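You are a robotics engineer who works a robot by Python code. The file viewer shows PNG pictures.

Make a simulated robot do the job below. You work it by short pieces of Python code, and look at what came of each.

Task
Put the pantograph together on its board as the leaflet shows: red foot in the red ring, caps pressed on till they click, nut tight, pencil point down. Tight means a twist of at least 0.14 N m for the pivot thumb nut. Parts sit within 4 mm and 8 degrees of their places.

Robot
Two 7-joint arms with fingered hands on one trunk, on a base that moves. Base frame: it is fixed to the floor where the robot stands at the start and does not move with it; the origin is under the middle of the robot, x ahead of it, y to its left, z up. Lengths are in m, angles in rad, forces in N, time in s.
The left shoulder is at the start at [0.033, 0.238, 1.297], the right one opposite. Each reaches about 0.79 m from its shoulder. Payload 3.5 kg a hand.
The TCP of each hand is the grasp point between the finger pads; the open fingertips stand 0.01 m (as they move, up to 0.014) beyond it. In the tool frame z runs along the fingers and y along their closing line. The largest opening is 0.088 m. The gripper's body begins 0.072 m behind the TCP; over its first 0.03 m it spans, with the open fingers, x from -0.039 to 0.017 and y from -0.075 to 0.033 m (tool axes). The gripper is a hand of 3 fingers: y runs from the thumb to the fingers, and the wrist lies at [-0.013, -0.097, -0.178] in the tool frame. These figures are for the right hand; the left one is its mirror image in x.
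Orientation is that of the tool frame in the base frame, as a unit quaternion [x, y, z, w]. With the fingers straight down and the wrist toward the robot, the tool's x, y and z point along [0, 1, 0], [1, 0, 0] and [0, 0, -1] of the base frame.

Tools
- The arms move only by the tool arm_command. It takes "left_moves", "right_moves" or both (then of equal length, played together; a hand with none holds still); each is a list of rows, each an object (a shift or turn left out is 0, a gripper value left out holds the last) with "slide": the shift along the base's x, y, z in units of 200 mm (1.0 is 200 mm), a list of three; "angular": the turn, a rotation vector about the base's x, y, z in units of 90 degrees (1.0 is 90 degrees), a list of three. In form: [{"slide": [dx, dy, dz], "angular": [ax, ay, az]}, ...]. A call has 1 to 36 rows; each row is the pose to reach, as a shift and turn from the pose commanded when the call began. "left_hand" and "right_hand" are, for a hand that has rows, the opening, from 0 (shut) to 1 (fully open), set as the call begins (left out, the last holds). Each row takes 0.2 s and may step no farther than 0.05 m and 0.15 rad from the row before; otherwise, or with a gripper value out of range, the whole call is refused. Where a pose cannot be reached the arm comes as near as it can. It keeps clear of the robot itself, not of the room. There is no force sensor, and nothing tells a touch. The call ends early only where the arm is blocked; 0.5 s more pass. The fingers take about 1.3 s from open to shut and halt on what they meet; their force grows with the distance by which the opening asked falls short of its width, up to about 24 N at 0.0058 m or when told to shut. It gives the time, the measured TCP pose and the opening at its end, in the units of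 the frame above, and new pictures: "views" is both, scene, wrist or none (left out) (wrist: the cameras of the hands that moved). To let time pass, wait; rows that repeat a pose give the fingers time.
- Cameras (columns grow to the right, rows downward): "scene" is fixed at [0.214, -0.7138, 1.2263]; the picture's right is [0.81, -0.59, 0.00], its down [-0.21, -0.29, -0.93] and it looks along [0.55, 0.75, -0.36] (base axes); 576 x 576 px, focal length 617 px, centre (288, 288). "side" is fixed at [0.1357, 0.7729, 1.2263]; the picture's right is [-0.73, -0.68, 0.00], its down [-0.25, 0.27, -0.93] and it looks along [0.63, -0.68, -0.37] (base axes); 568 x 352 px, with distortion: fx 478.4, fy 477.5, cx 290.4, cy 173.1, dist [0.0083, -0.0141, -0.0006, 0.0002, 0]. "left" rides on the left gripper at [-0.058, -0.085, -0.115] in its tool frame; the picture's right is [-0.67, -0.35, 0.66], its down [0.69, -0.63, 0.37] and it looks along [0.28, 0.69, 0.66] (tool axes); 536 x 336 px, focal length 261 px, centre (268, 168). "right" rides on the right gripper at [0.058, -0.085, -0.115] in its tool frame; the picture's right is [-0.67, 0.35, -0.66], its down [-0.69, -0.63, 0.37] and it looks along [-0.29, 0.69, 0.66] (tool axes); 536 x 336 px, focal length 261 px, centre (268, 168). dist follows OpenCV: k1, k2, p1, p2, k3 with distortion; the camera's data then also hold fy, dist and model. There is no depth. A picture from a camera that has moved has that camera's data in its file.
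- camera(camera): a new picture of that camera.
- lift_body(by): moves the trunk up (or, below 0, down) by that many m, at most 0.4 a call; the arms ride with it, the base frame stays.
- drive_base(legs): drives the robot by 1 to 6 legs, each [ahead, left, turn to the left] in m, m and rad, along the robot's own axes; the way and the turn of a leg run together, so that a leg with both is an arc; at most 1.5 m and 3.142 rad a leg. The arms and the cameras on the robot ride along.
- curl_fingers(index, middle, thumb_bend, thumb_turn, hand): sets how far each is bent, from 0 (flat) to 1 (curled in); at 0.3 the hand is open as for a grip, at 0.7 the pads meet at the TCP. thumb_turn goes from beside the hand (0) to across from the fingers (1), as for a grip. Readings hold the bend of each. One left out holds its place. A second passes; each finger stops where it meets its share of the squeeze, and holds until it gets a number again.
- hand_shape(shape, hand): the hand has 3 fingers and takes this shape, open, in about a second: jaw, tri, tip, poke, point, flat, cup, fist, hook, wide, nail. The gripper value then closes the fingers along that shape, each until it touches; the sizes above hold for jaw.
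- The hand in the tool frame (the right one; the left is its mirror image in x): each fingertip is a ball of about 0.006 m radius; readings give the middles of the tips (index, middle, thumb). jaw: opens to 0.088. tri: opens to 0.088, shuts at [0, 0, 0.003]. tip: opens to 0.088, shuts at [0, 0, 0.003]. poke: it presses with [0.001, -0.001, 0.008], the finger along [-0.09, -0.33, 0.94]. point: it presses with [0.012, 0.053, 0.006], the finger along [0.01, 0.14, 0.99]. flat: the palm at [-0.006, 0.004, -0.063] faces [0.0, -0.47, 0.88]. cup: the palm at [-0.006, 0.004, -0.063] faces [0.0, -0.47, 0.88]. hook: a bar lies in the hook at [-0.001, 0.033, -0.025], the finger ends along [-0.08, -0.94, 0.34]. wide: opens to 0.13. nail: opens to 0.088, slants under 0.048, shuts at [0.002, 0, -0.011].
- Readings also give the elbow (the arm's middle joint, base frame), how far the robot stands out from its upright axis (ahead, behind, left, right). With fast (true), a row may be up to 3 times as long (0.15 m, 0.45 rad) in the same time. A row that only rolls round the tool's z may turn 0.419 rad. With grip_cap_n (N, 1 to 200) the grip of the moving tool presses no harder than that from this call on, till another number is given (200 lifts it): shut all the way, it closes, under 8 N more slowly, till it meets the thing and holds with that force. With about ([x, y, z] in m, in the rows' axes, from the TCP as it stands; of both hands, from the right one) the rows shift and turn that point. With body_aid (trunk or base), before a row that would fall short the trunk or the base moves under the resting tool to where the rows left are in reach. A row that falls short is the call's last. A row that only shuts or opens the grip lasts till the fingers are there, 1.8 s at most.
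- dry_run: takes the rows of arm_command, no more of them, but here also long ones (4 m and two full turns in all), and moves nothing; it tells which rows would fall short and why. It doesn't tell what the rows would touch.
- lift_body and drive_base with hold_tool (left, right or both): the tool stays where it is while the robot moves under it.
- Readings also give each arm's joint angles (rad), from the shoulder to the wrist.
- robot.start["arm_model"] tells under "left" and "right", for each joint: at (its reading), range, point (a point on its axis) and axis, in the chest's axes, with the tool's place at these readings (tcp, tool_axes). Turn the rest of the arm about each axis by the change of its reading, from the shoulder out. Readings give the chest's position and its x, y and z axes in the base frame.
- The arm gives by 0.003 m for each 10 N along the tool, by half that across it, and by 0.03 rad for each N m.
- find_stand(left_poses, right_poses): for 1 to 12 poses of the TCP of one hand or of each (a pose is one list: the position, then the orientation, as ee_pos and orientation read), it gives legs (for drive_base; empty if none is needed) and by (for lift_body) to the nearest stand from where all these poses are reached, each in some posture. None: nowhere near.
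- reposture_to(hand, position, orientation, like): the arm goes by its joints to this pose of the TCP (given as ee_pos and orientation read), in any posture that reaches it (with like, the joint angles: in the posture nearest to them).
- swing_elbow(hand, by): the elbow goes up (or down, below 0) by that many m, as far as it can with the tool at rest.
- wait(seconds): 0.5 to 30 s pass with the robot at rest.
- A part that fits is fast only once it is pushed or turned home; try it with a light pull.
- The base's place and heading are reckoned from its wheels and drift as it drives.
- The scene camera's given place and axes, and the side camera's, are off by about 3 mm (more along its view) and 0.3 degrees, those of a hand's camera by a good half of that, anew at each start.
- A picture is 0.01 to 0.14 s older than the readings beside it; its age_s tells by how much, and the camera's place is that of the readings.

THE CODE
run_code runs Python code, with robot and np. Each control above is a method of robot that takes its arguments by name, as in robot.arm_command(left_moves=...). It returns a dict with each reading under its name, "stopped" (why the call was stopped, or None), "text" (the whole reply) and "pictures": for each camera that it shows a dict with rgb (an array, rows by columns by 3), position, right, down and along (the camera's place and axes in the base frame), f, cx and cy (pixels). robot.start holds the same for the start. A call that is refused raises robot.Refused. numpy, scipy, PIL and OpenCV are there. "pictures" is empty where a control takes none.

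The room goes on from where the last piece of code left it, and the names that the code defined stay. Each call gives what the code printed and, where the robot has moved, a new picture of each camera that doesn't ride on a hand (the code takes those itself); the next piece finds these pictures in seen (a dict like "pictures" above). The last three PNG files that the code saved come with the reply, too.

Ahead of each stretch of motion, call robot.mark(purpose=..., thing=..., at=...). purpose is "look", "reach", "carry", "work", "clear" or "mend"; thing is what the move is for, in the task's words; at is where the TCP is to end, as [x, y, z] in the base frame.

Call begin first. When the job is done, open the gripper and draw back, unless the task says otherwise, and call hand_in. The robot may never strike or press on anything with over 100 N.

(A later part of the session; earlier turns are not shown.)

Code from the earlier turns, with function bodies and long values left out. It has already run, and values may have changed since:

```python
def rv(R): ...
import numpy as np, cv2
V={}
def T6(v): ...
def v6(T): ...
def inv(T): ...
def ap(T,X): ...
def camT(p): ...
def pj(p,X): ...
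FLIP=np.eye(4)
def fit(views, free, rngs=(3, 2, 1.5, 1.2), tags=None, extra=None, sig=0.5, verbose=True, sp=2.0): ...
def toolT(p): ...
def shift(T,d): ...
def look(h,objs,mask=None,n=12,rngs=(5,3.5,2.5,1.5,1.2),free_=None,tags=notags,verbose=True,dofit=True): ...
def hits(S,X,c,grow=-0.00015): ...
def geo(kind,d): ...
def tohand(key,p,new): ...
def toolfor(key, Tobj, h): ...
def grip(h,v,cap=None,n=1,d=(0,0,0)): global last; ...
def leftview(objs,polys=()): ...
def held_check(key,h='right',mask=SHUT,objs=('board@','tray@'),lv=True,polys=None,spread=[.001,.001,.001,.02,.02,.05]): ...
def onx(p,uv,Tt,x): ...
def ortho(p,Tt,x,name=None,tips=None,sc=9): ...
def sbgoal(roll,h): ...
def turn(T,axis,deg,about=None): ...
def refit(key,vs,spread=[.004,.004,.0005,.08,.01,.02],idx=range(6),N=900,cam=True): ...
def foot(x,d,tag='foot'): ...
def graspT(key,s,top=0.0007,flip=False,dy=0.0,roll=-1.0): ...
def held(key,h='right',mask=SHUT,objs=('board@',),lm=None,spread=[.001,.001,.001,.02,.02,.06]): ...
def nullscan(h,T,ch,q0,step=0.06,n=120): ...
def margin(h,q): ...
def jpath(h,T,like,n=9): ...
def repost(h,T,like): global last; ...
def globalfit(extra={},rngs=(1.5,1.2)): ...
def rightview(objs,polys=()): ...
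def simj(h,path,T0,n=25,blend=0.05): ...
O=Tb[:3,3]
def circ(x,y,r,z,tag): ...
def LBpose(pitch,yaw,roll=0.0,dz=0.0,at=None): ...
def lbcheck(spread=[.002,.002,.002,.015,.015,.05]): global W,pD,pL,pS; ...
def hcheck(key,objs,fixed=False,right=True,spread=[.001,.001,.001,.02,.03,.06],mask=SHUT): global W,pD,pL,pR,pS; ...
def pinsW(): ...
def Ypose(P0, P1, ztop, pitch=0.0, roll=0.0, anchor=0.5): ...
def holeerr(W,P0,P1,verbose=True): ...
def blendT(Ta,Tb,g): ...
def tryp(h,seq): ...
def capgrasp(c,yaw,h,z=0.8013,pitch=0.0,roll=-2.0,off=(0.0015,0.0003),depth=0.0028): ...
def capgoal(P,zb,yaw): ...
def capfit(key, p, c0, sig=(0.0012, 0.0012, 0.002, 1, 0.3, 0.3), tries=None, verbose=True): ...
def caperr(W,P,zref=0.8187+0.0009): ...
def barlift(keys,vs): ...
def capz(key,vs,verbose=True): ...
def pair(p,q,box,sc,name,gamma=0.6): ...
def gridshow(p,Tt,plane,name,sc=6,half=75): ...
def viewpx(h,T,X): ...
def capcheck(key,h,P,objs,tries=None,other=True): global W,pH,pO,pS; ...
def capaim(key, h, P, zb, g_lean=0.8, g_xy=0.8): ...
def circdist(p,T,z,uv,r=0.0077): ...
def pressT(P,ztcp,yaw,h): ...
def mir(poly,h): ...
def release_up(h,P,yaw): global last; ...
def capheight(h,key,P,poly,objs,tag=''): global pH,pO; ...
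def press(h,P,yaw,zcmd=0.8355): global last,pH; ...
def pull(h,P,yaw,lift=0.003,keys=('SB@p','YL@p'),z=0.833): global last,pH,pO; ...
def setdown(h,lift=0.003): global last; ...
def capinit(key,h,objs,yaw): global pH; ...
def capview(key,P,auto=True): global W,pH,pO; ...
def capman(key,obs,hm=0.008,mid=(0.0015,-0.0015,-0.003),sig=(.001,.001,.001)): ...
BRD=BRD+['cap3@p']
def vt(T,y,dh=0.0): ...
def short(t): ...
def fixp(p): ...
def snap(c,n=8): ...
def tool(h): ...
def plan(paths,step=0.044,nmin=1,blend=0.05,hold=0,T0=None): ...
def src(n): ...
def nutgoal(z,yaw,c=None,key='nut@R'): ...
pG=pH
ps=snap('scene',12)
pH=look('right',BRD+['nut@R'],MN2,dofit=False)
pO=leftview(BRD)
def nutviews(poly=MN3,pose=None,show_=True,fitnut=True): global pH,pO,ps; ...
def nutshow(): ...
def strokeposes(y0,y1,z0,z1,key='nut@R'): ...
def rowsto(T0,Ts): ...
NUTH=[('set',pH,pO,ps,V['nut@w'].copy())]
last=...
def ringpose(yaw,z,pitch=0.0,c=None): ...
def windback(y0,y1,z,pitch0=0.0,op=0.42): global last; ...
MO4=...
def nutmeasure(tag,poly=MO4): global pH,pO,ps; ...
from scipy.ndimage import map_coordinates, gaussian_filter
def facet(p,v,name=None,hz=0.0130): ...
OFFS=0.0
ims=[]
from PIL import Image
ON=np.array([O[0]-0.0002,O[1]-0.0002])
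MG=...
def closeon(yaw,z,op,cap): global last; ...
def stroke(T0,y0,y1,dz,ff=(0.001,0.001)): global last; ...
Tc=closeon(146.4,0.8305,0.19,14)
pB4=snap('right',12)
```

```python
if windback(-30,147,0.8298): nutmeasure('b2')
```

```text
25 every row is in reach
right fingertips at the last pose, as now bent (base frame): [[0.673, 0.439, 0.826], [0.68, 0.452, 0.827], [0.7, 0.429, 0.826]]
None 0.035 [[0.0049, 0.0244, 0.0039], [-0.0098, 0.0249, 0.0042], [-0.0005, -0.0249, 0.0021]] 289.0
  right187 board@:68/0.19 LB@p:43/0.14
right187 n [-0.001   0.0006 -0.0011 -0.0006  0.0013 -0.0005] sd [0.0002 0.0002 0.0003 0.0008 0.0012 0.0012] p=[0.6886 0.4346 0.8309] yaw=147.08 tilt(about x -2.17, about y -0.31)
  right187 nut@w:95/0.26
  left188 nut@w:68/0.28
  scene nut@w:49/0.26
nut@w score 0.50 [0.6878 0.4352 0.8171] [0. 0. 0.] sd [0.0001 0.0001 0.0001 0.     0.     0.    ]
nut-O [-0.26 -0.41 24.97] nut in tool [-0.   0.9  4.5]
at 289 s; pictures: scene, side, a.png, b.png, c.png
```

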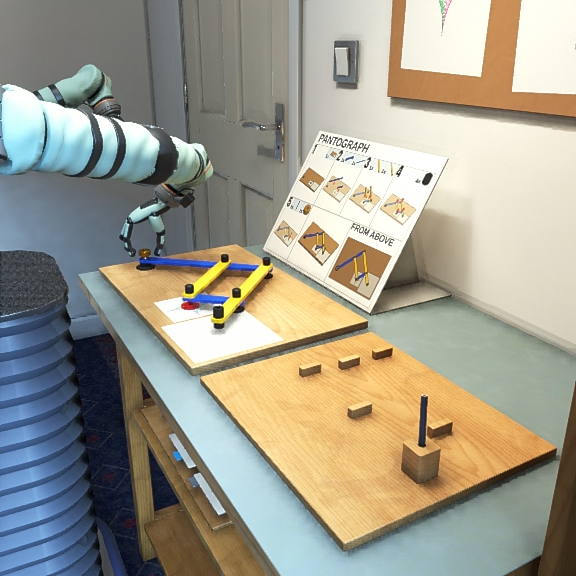

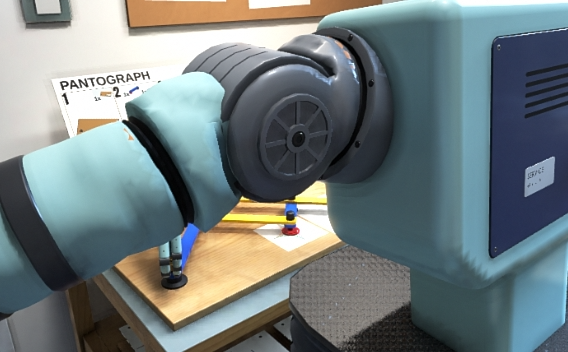

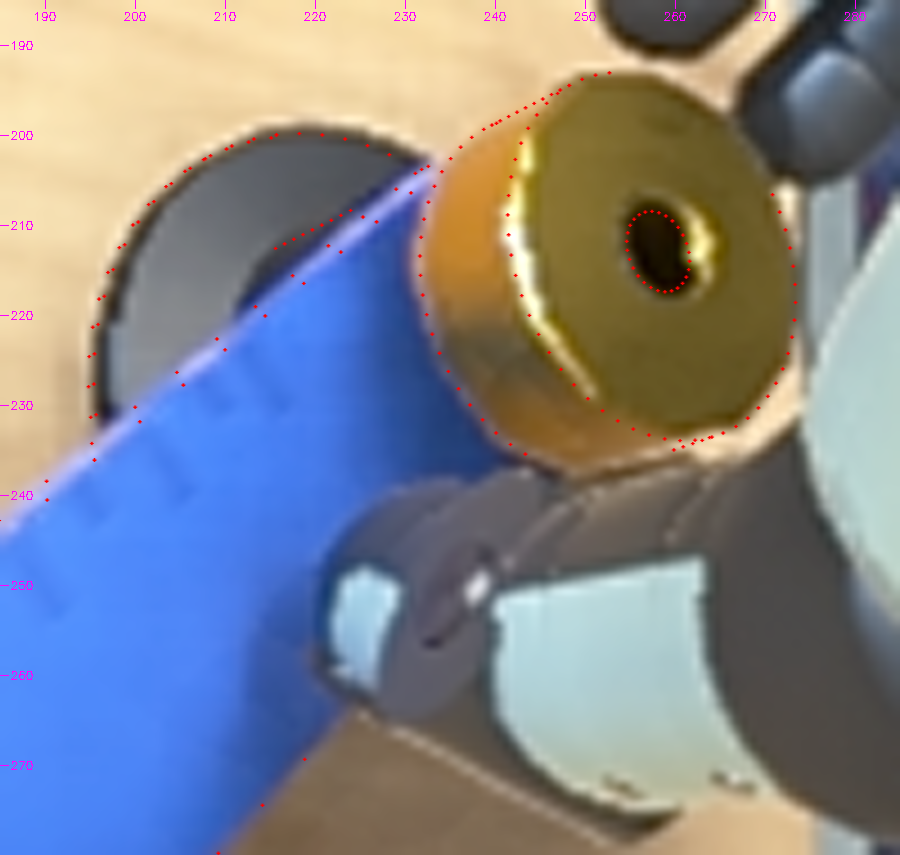

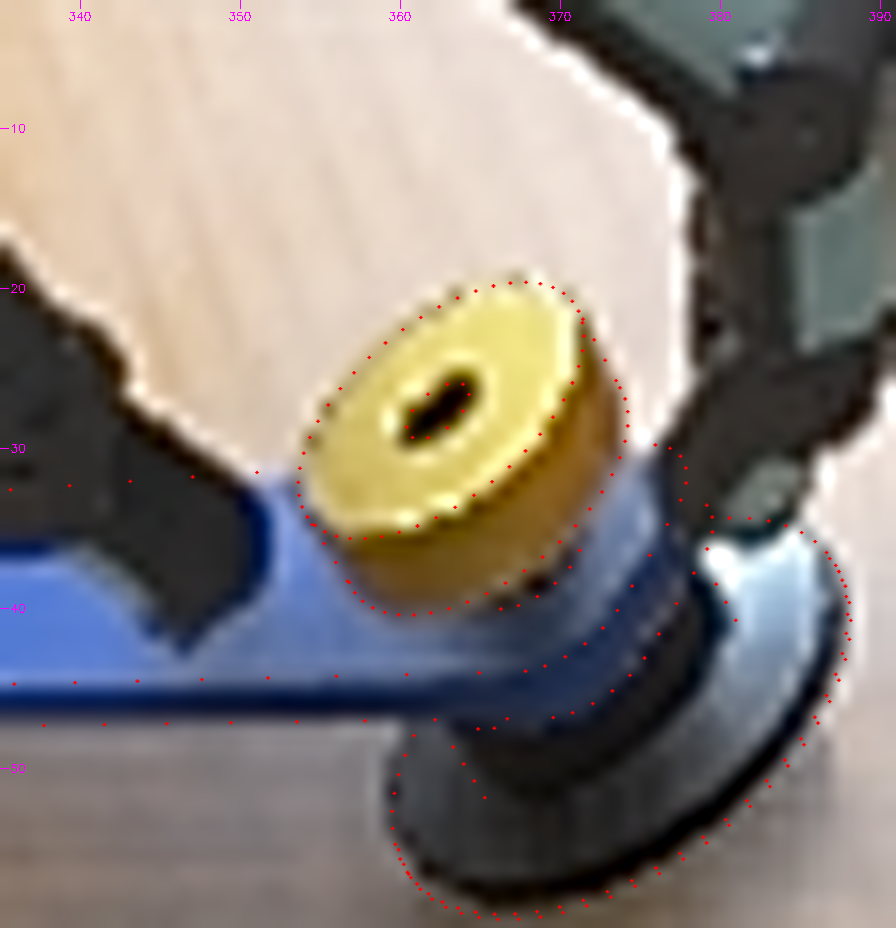

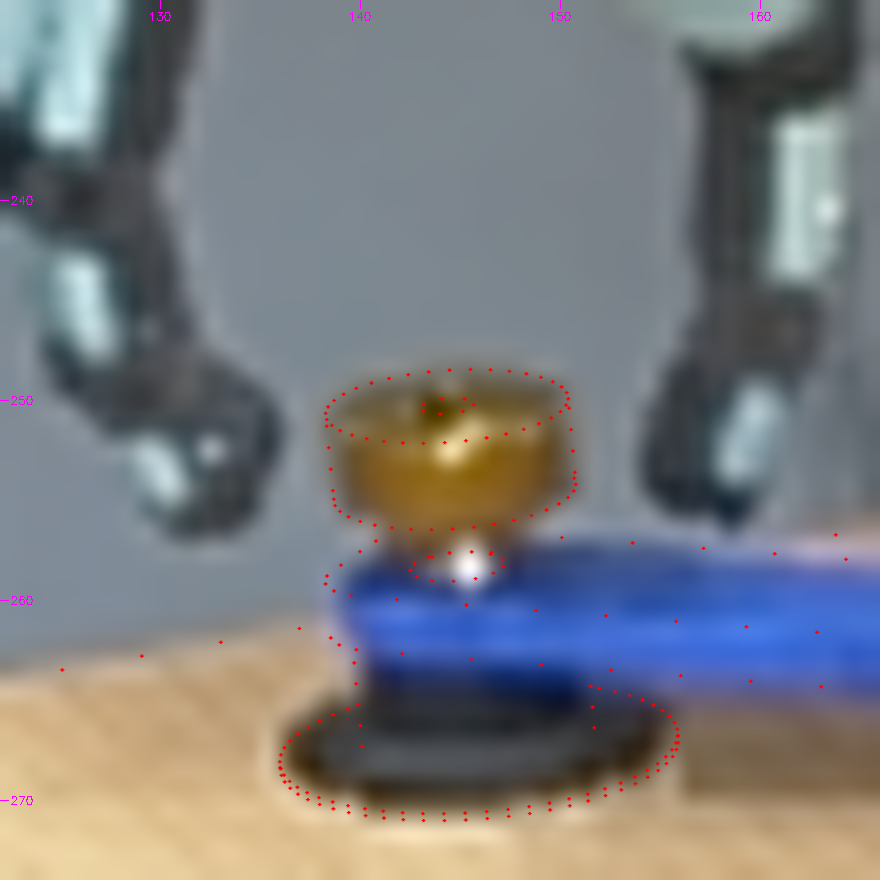

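```python
Tc=closeon(147,0.8296,0.18,16)
pB4=snap('right',12)
if stroke(Tc,147,-31,-0.0005,ff=(0.0007,0.0005)):
    nutmeasure('s3',MG); pair(pB4,pH,(225,185,290,240),9,'c.png',0.8)
```

```text
closed 0.018 [[0.0049, 0.0139, 0.0026], [-0.0089, 0.0147, 0.0032], [0.0001, -0.016, 0.0041]] 290.1
23 every row is in reach right fingertips at the last pose, as 
None 0.0181 [[0.0049, 0.013, 0.0024], [-0.0093, 0.0137, 0.0028], [-0.0001, -0.017, 0.0024]] 295.4
  right189 board@:158/0.30 LB@p:42/0.47 cap0@p:1/0.40
right189 n [ 0.0012  0.0006 -0.0008  0.0007  0.0034 -0.0014] sd [0.0002 0.0002 0.0002 0.0007 0.0009 0.0009] p=[0.6886 0.4366 0.8284] yaw=-31.07 tilt(about x -2.06, about y -0.33)
  right189 nut@w:71/0.45
  left190 nut@w:61/0.25
  scene nut@w:40/0.33
nut@w score 0.46 [0.6879 0.4355 0.8166] [0. 0. 0.] sd [0.0001 0.0002 0.0002 0.     0.     0.    ]
nut-O [-0.15 -0.05 24.42] nut in tool [-1.2 -0.1  2.5]
at 295 s; pictures: scene, side, a.png, b.png, c.png
```

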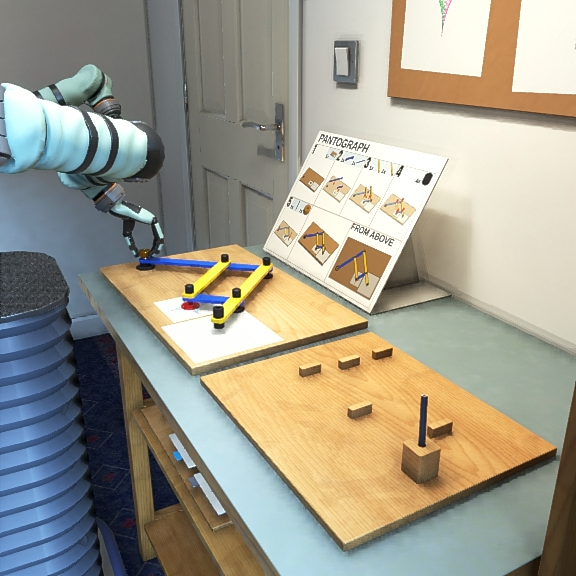

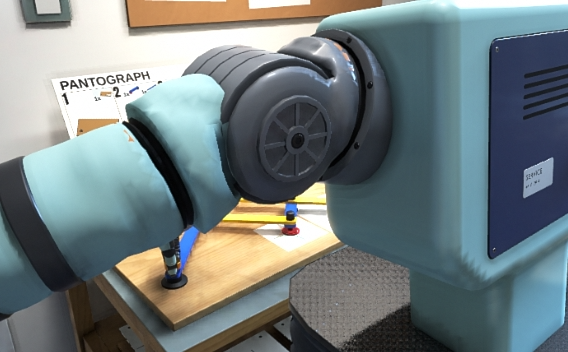

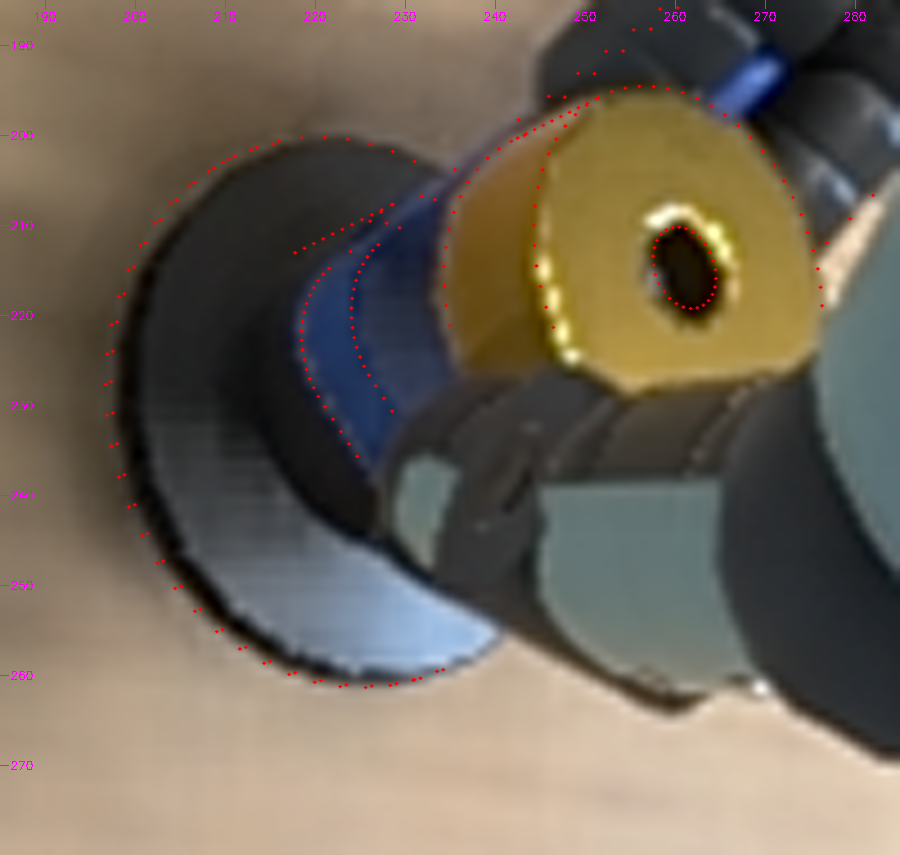

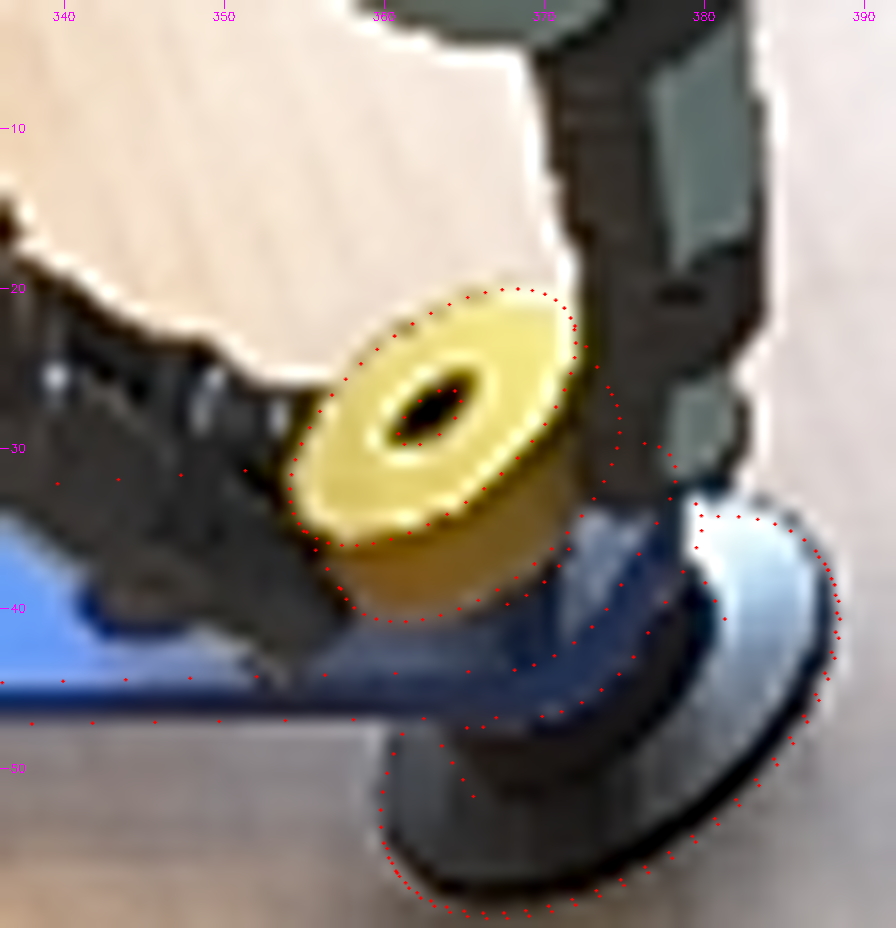

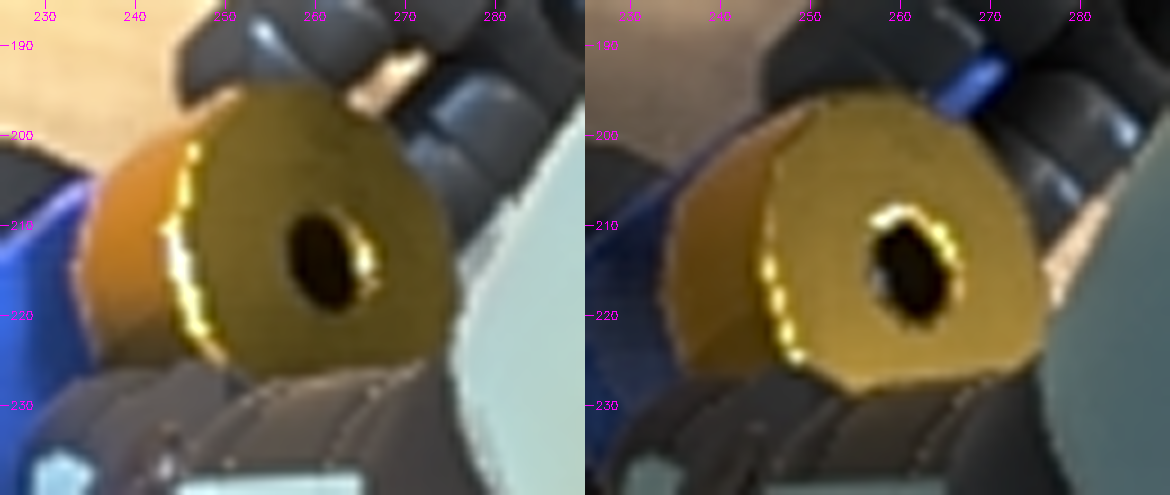

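```python
if windback(-31,147,0.8287): nutmeasure('b3')
pair(NUTH[-3][1],pH,(225,185,285,245),9,'a.png',0.8); pair(NUTH[-3][3],ps,(130,243,160,272),18,'c.png',0.7)
```

```text
25 every row is in reach
right fingertips at the last pose, as now bent (base frame): [[0.673, 0.439, 0.825], [0.679, 0.451, 0.825], [0.701, 0.427, 0.825
None 0.0343 [[0.005, 0.0244, 0.0037], [-0.0088, 0.0246, 0.0044], [-0.0003, -0.0247, 0.0024]] 302.2
  right191 board@:68/0.17 LB@p:50/0.22
right191 n [-0.0003  0.0004 -0.0017  0.0006  0.0014 -0.0005] sd [0.0002 0.0002 0.0003 0.0008 0.0012 0.0012] p=[0.6889 0.4342 0.8295] yaw=147.09 tilt(about x -2.30, about y 0.14)
  right191 nut@w:98/0.36
  left192 nut@w:68/0.24
  scene nut@w:44/0.21
nut@w score 0.50 [0.6877 0.4351 0.8167] [0. 0. 0.] sd [0.0001 0.0001 0.0001 0.     0.     0.    ]
nut-O [-0.37 -0.52 24.6 ] nut in tool [-0.1  1.3  3.4]
at 302 s; pictures: scene, side, b.png, a.png, c.png
```

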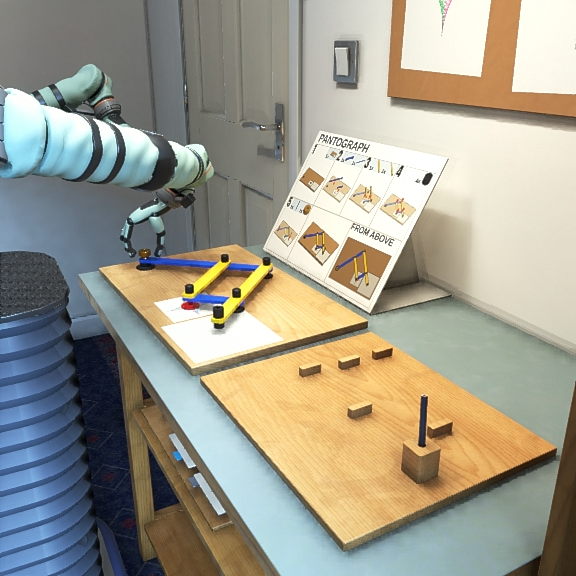

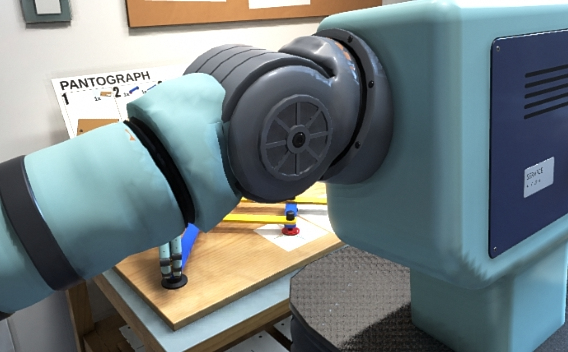

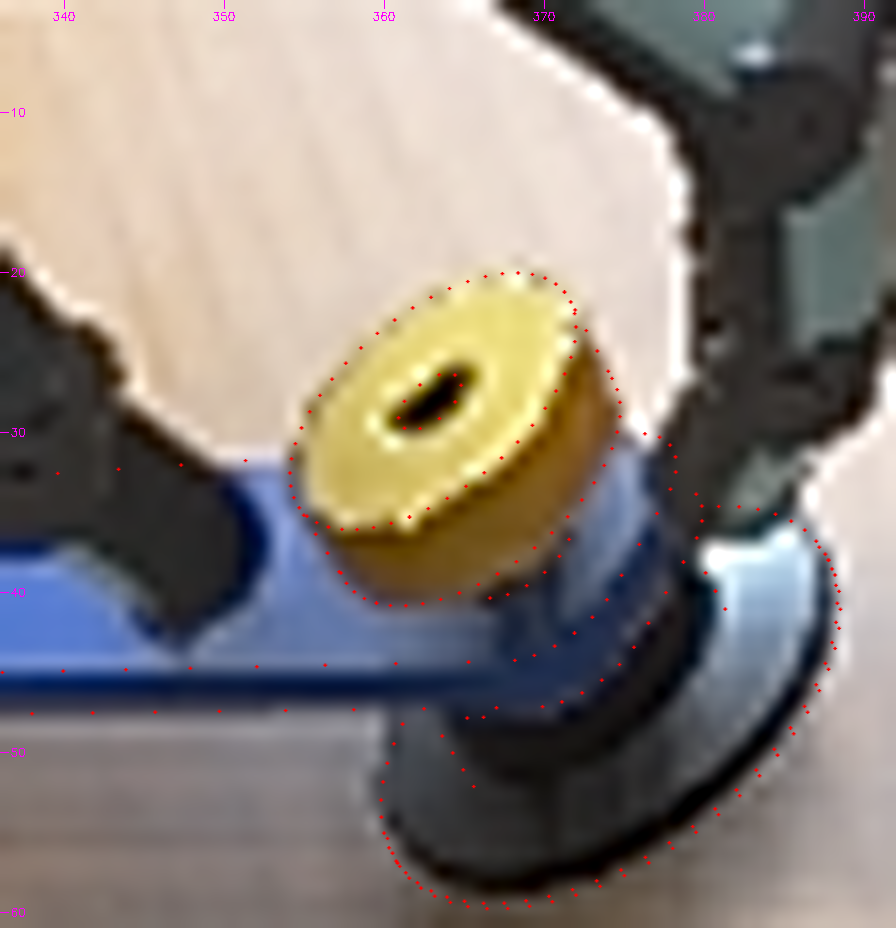

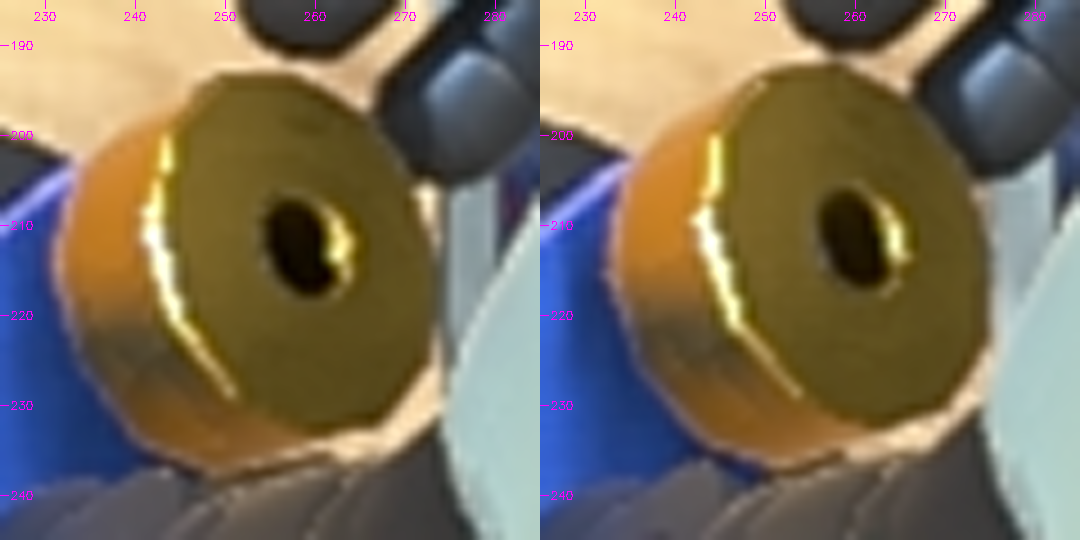

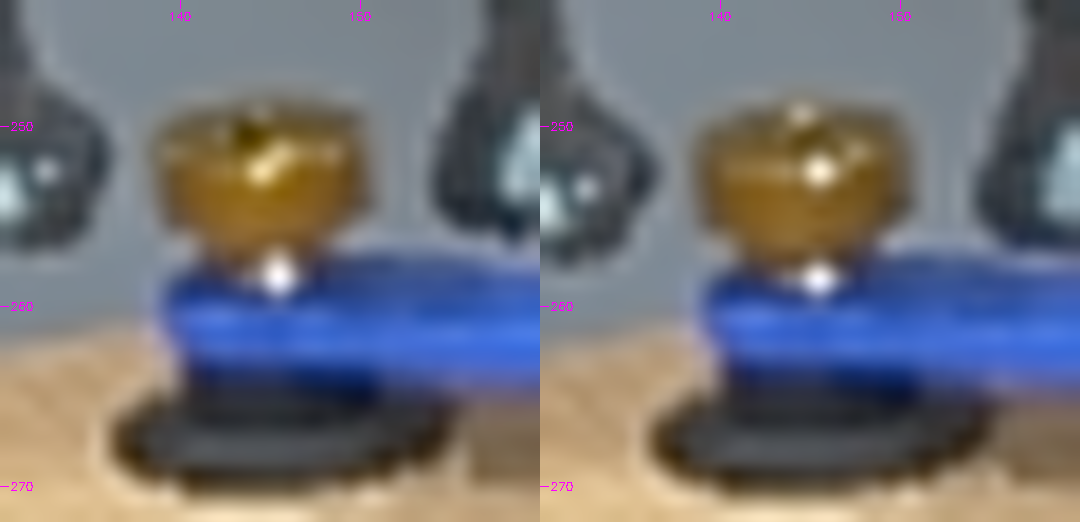

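```python
Tc=closeon(147,0.8290,0.17,18)
pB4=snap('right',12)
if stroke(Tc,147,-31,-0.0003,ff=(0.0005,0.0005)):
    nutmeasure('s4',MG); pair(pB4,pH,(225,185,290,240),9,'c.png',0.8)
```

```text
closed 0.0181 [[0.0052, 0.0134, 0.0035], [-0.0106, 0.0156, 0.0028], [0.0005, -0.015, 0.0024]] 303.3
23 every row is in reach right fingertips at the last pose, as 
None 0.0187 [[0.0075, 0.013, 0.0033], [-0.0092, 0.0151, 0.0033], [0.001, -0.0152, 0.0018]] 308.6
  right193 board@:155/0.29 LB@p:40/0.40 cap0@p:6/0.53
right193 n [-0.0005 -0.0004  0.0005  0.0003  0.0019 -0.0007] sd [0.0002 0.0002 0.0002 0.0008 0.001  0.0009] p=[0.6873 0.437  0.8271] yaw=-31.00 tilt(about x -2.13, about y 0.28)
  right193 nut@w:74/0.53
  left194 nut@w:60/0.28
  scene nut@w:46/0.42
nut@w score 0.46 [0.6876 0.4357 0.8163] [0. 0. 0.] sd [0.0001 0.0002 0.0002 0.     0.     0.    ]
nut-O [-0.52  0.11 24.19] nut in tool [-1.   0.9  1.4]
at 309 s; pictures: scene, side, a.png, b.png, c.png
```

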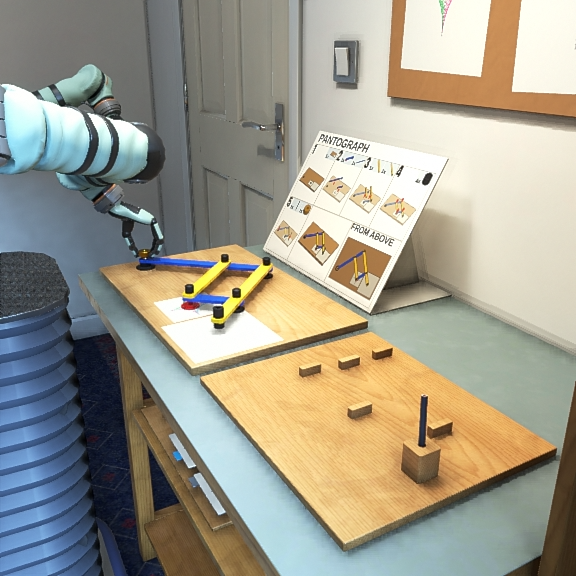

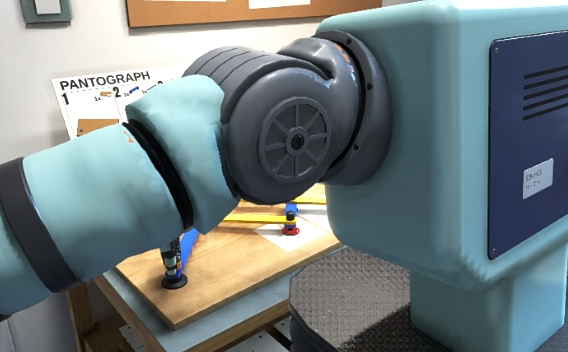

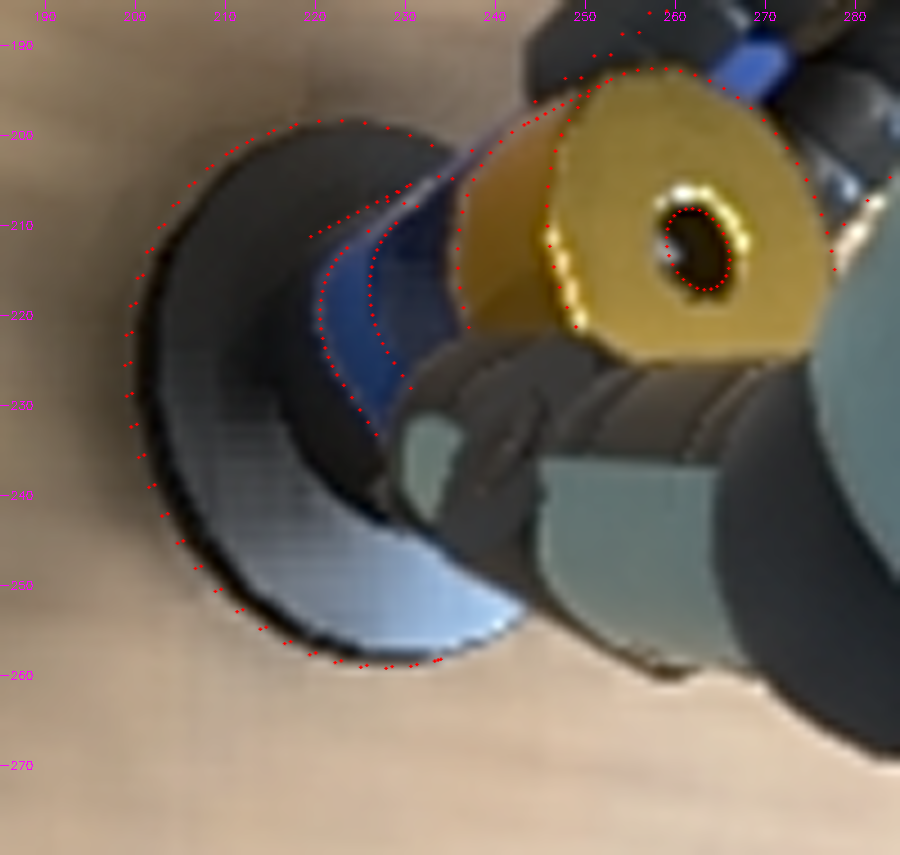

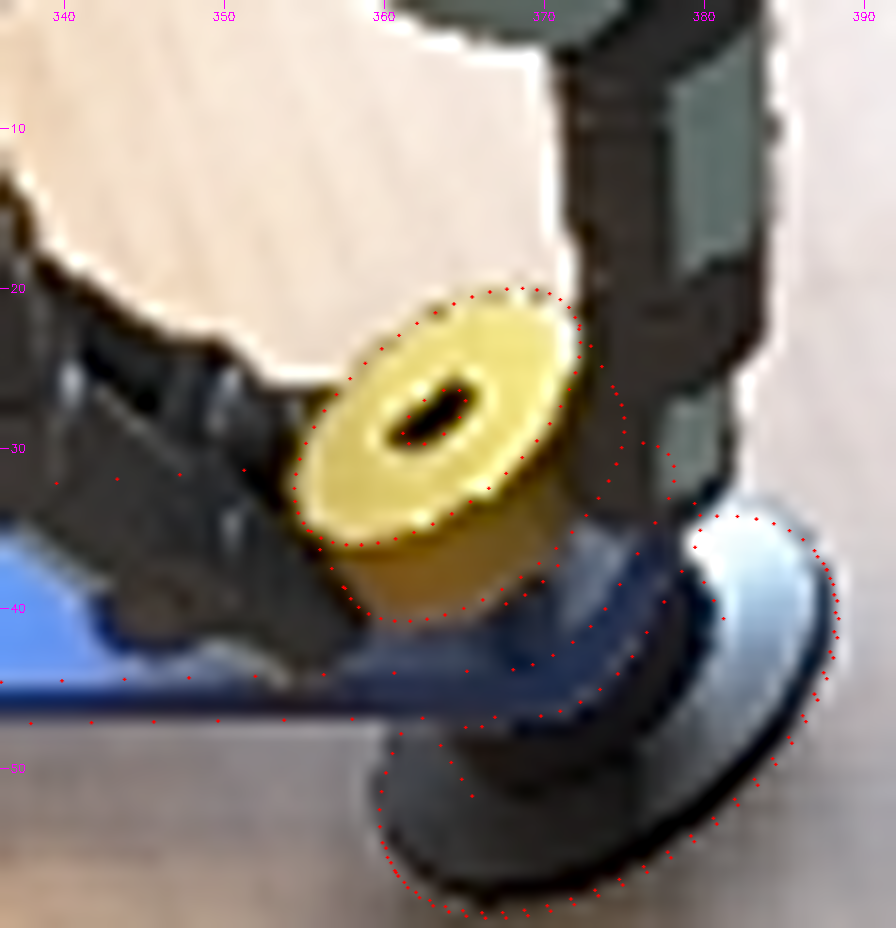

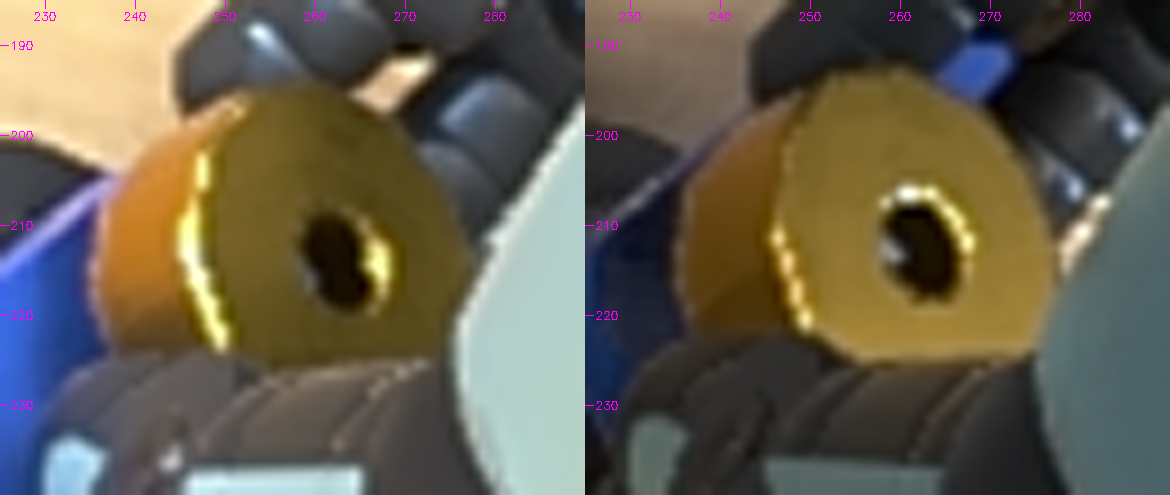

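```python
if windback(-31,147,0.8282): nutmeasure('b4')
pair(NUTH[-3][1],pH,(225,185,285,245),9,'a.png',0.8); pair(NUTH[-3][3],ps,(130,243,160,272),18,'c.png',0.7)
```

```text
25 every row is in reach
right fingertips at the last pose, as now bent (base frame): [[0.672, 0.437, 0.825], [0.678, 0.452, 0.825], [0.698, 0.427, 0.825
None 0.0371 [[0.006, 0.0245, 0.0033], [-0.0089, 0.0252, 0.0031], [0.0007, -0.0253, 0.0029]] 315.1
  right195 board@:69/0.20 LB@p:44/0.18
right195 n [ 0.0001 -0.0001 -0.0007  0.0001  0.002  -0.0004] sd [0.0002 0.0002 0.0003 0.0008 0.0012 0.0012] p=[0.687  0.4344 0.8295] yaw=147.24 tilt(about x -1.92, about y -0.16)
  right195 nut@w:81/0.39
  left196 nut@w:68/0.23
  scene nut@w:48/0.23
nut@w score 0.49 [0.6878 0.4351 0.8163] [0. 0. 0.] sd [0.0001 0.0001 0.0001 0.     0.     0.    ]
nut-O [-0.27 -0.44 24.12] nut in tool [-1.  -0.4  3.8]
at 315 s; pictures: scene, side, b.png, a.png, c.png
```

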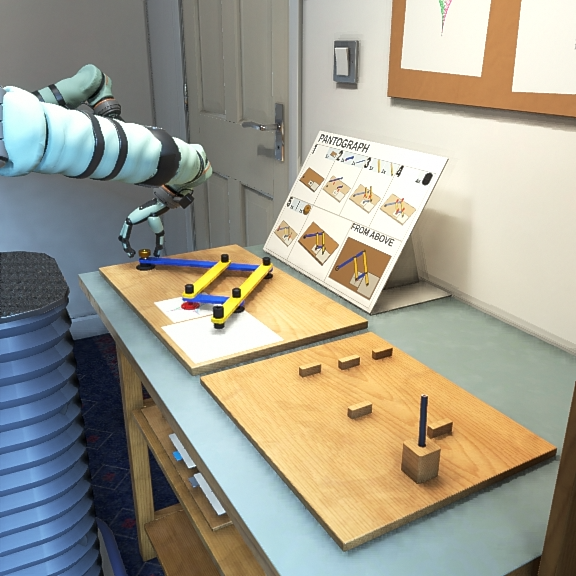

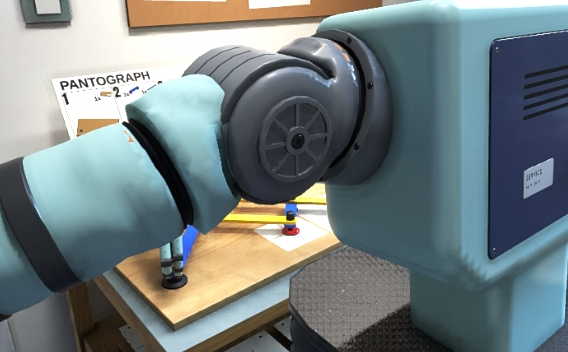

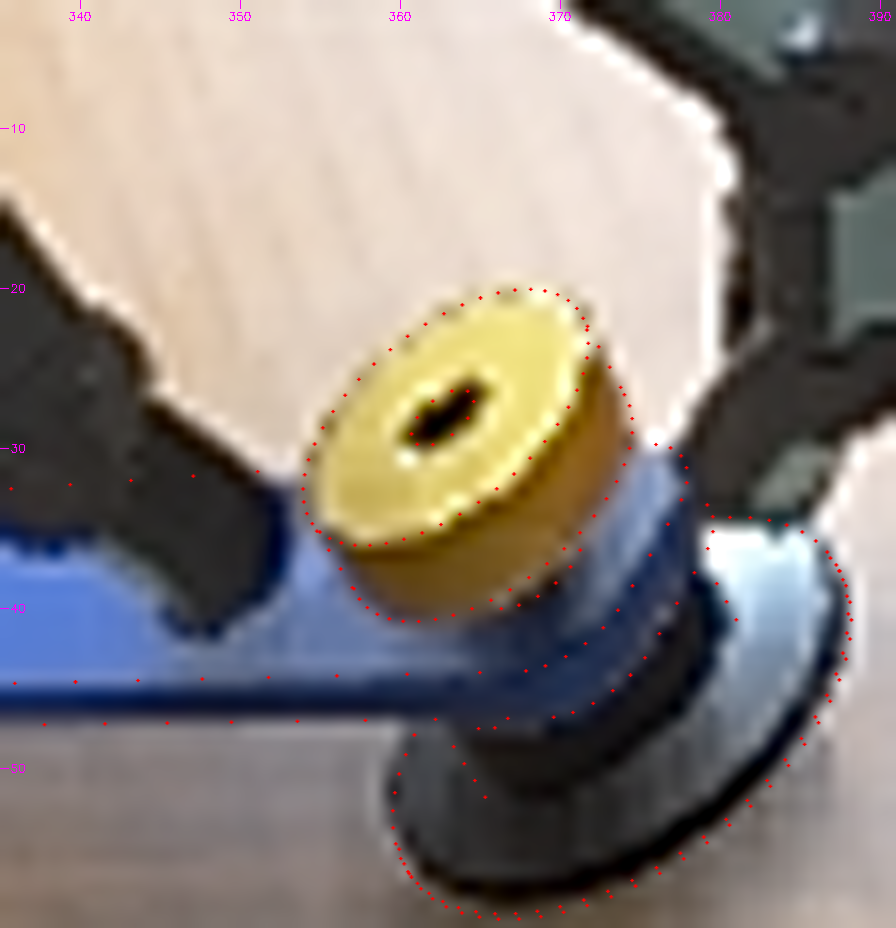

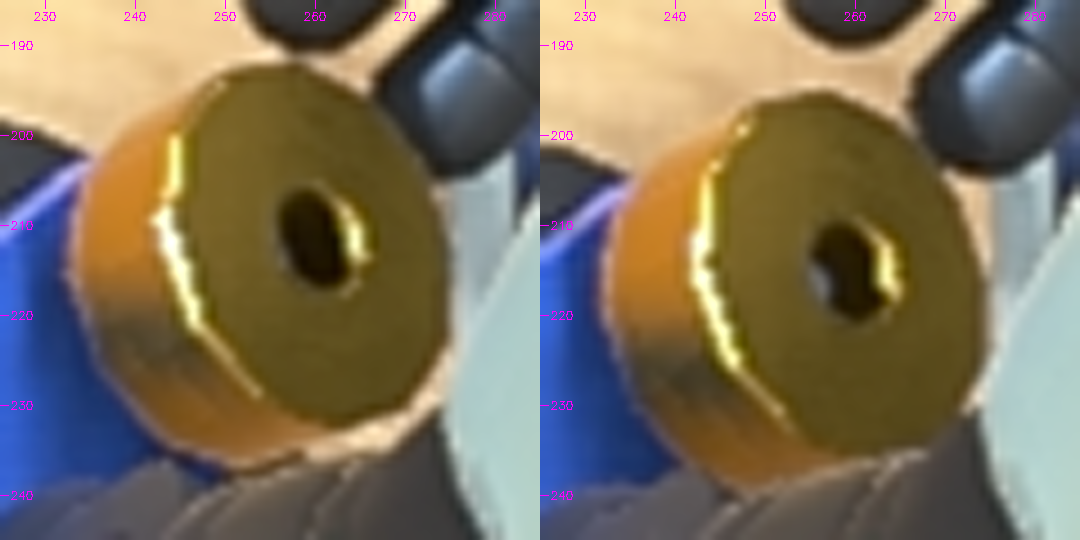

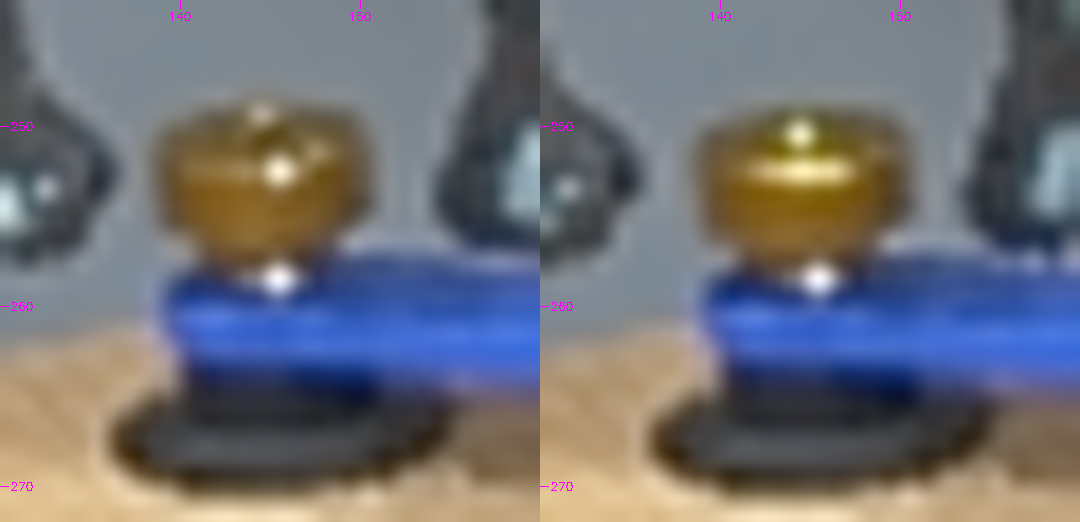

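```python
Tc=closeon(147.2,0.8290,0.17,18)
pB4=snap('right',12)
if stroke(Tc,147.2,-31,0.0,ff=(0.0007,0.0005)):
    nutmeasure('s5',MG); pair(pB4,pH,(225,185,290,240),9,'c.png',0.8)
```

```text
closed 0.0176 [[0.0063, 0.0134, 0.0035], [-0.0095, 0.0144, 0.0027], [-0.0005, -0.0154, 0.0023]] 316.8
23 every row is in reach right fingertips at the last pose, as 
None 0.018 [[0.0051, 0.0126, 0.003], [-0.0095, 0.0144, 0.0027], [0.0009, -0.0153, 0.0023]] 322.2
  right197 board@:159/0.28 LB@p:37/0.46
right197 n [-0.0001  0.0001  0.0002  0.0005  0.002  -0.0002] sd [0.0002 0.0002 0.0002 0.0008 0.001  0.0009] p=[0.6886 0.4374 0.8284] yaw=-31.13 tilt(about x -2.16, about y -0.09)
  right197 nut@w:71/0.53
  left198 nut@w:57/0.30
  scene nut@w:44/0.38
nut@w score 0.46 [0.6875 0.4362 0.8163] [0. 0. 0.] sd [0.0001 0.0002 0.0002 0.     0.     0.    ]
nut-O [-0.62  0.65 24.12] nut in tool [-1.6 -0.5  2.7]
at 322 s; pictures: scene, side, a.png, b.png, c.png
```

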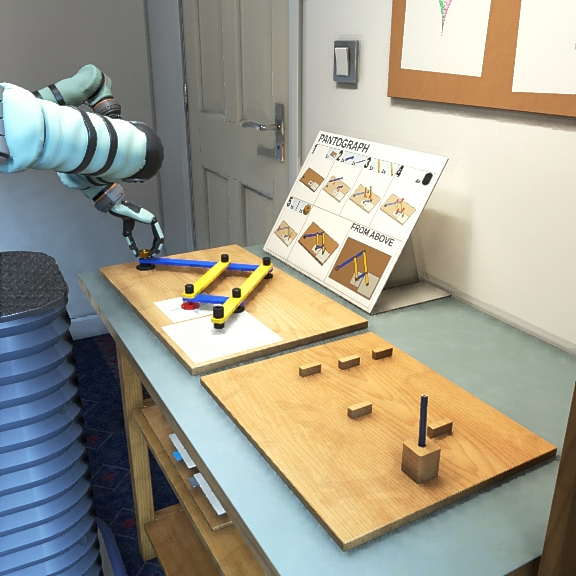

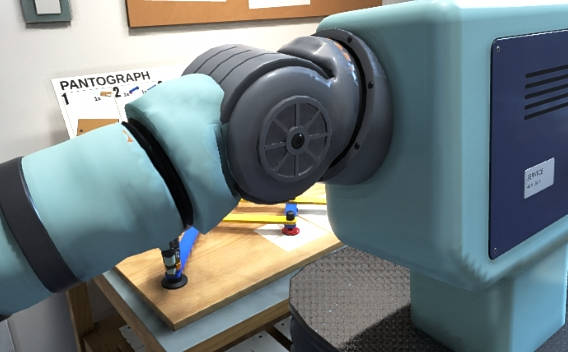

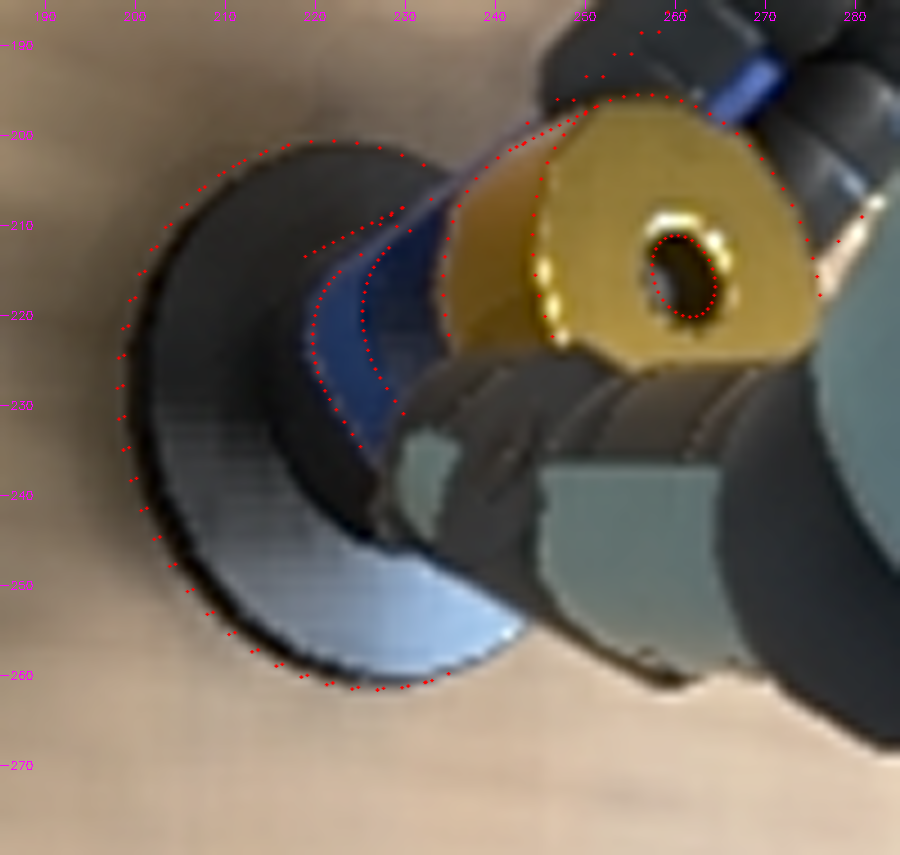

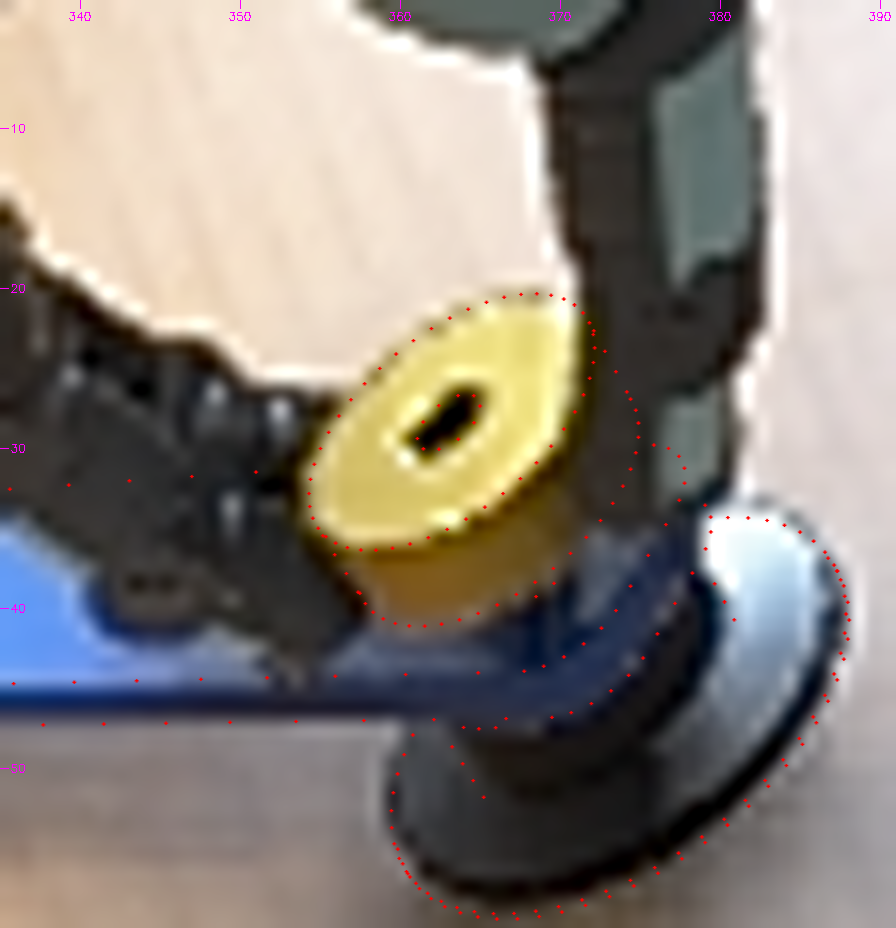

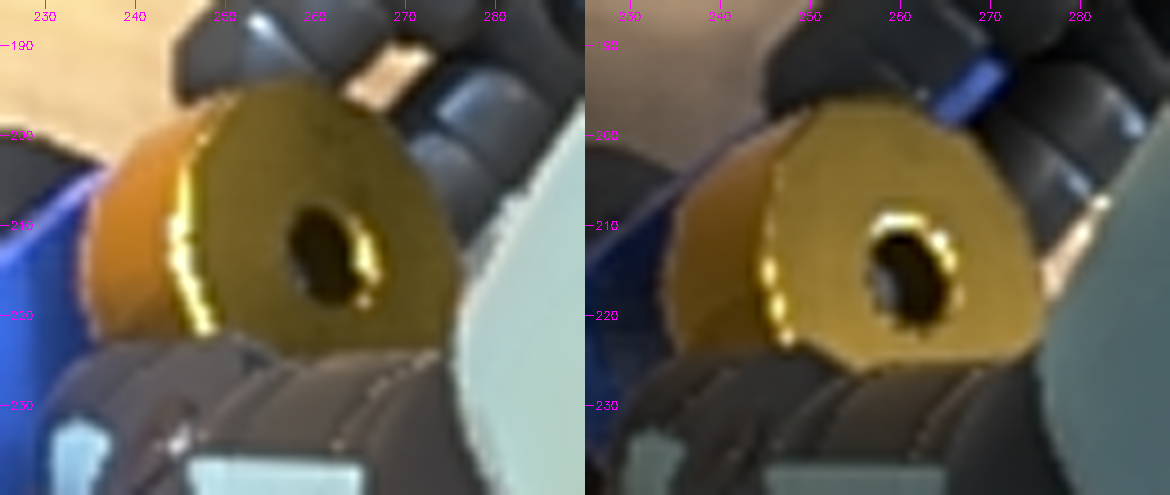

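```python
if windback(-31,147,0.8280): nutmeasure('b5')
pair(NUTH[-3][1],pH,(225,185,285,245),9,'a.png',0.8); pair(NUTH[-3][3],ps,(130,243,160,272),18,'c.png',0.7)
```

```text
25 every row is in reach
right fingertips at the last pose, as now bent (base frame): [[0.674, 0.438, 0.824], [0.679, 0.451, 0.825], [0.699, 0.427, 0.825
None 0.0368 [[0.0049, 0.0245, 0.0036], [-0.0095, 0.0243, 0.0029], [-0.0008, -0.0253, 0.0016]] 328.6
  right199 board@:68/0.18 LB@p:49/0.17
right199 n [-0.0007  0.001  -0.002  -0.0006  0.0011 -0.0005] sd [0.0002 0.0002 0.0003 0.0008 0.0012 0.0012] p=[0.6888 0.4349 0.8296] yaw=147.09 tilt(about x -1.92, about y -0.12)
  right199 nut@w:100/0.41
  left200 nut@w:67/0.25
  scene nut@w:47/0.26
nut@w score 0.50 [0.6879 0.4351 0.8158] [0. 0. 0.] sd [0.0001 0.0001 0.0001 0.     0.     0.    ]
nut-O [-0.21 -0.5  23.64] nut in tool [0.4 0.7 4.4]
at 329 s; pictures: scene, side, b.png, a.png, c.png
```

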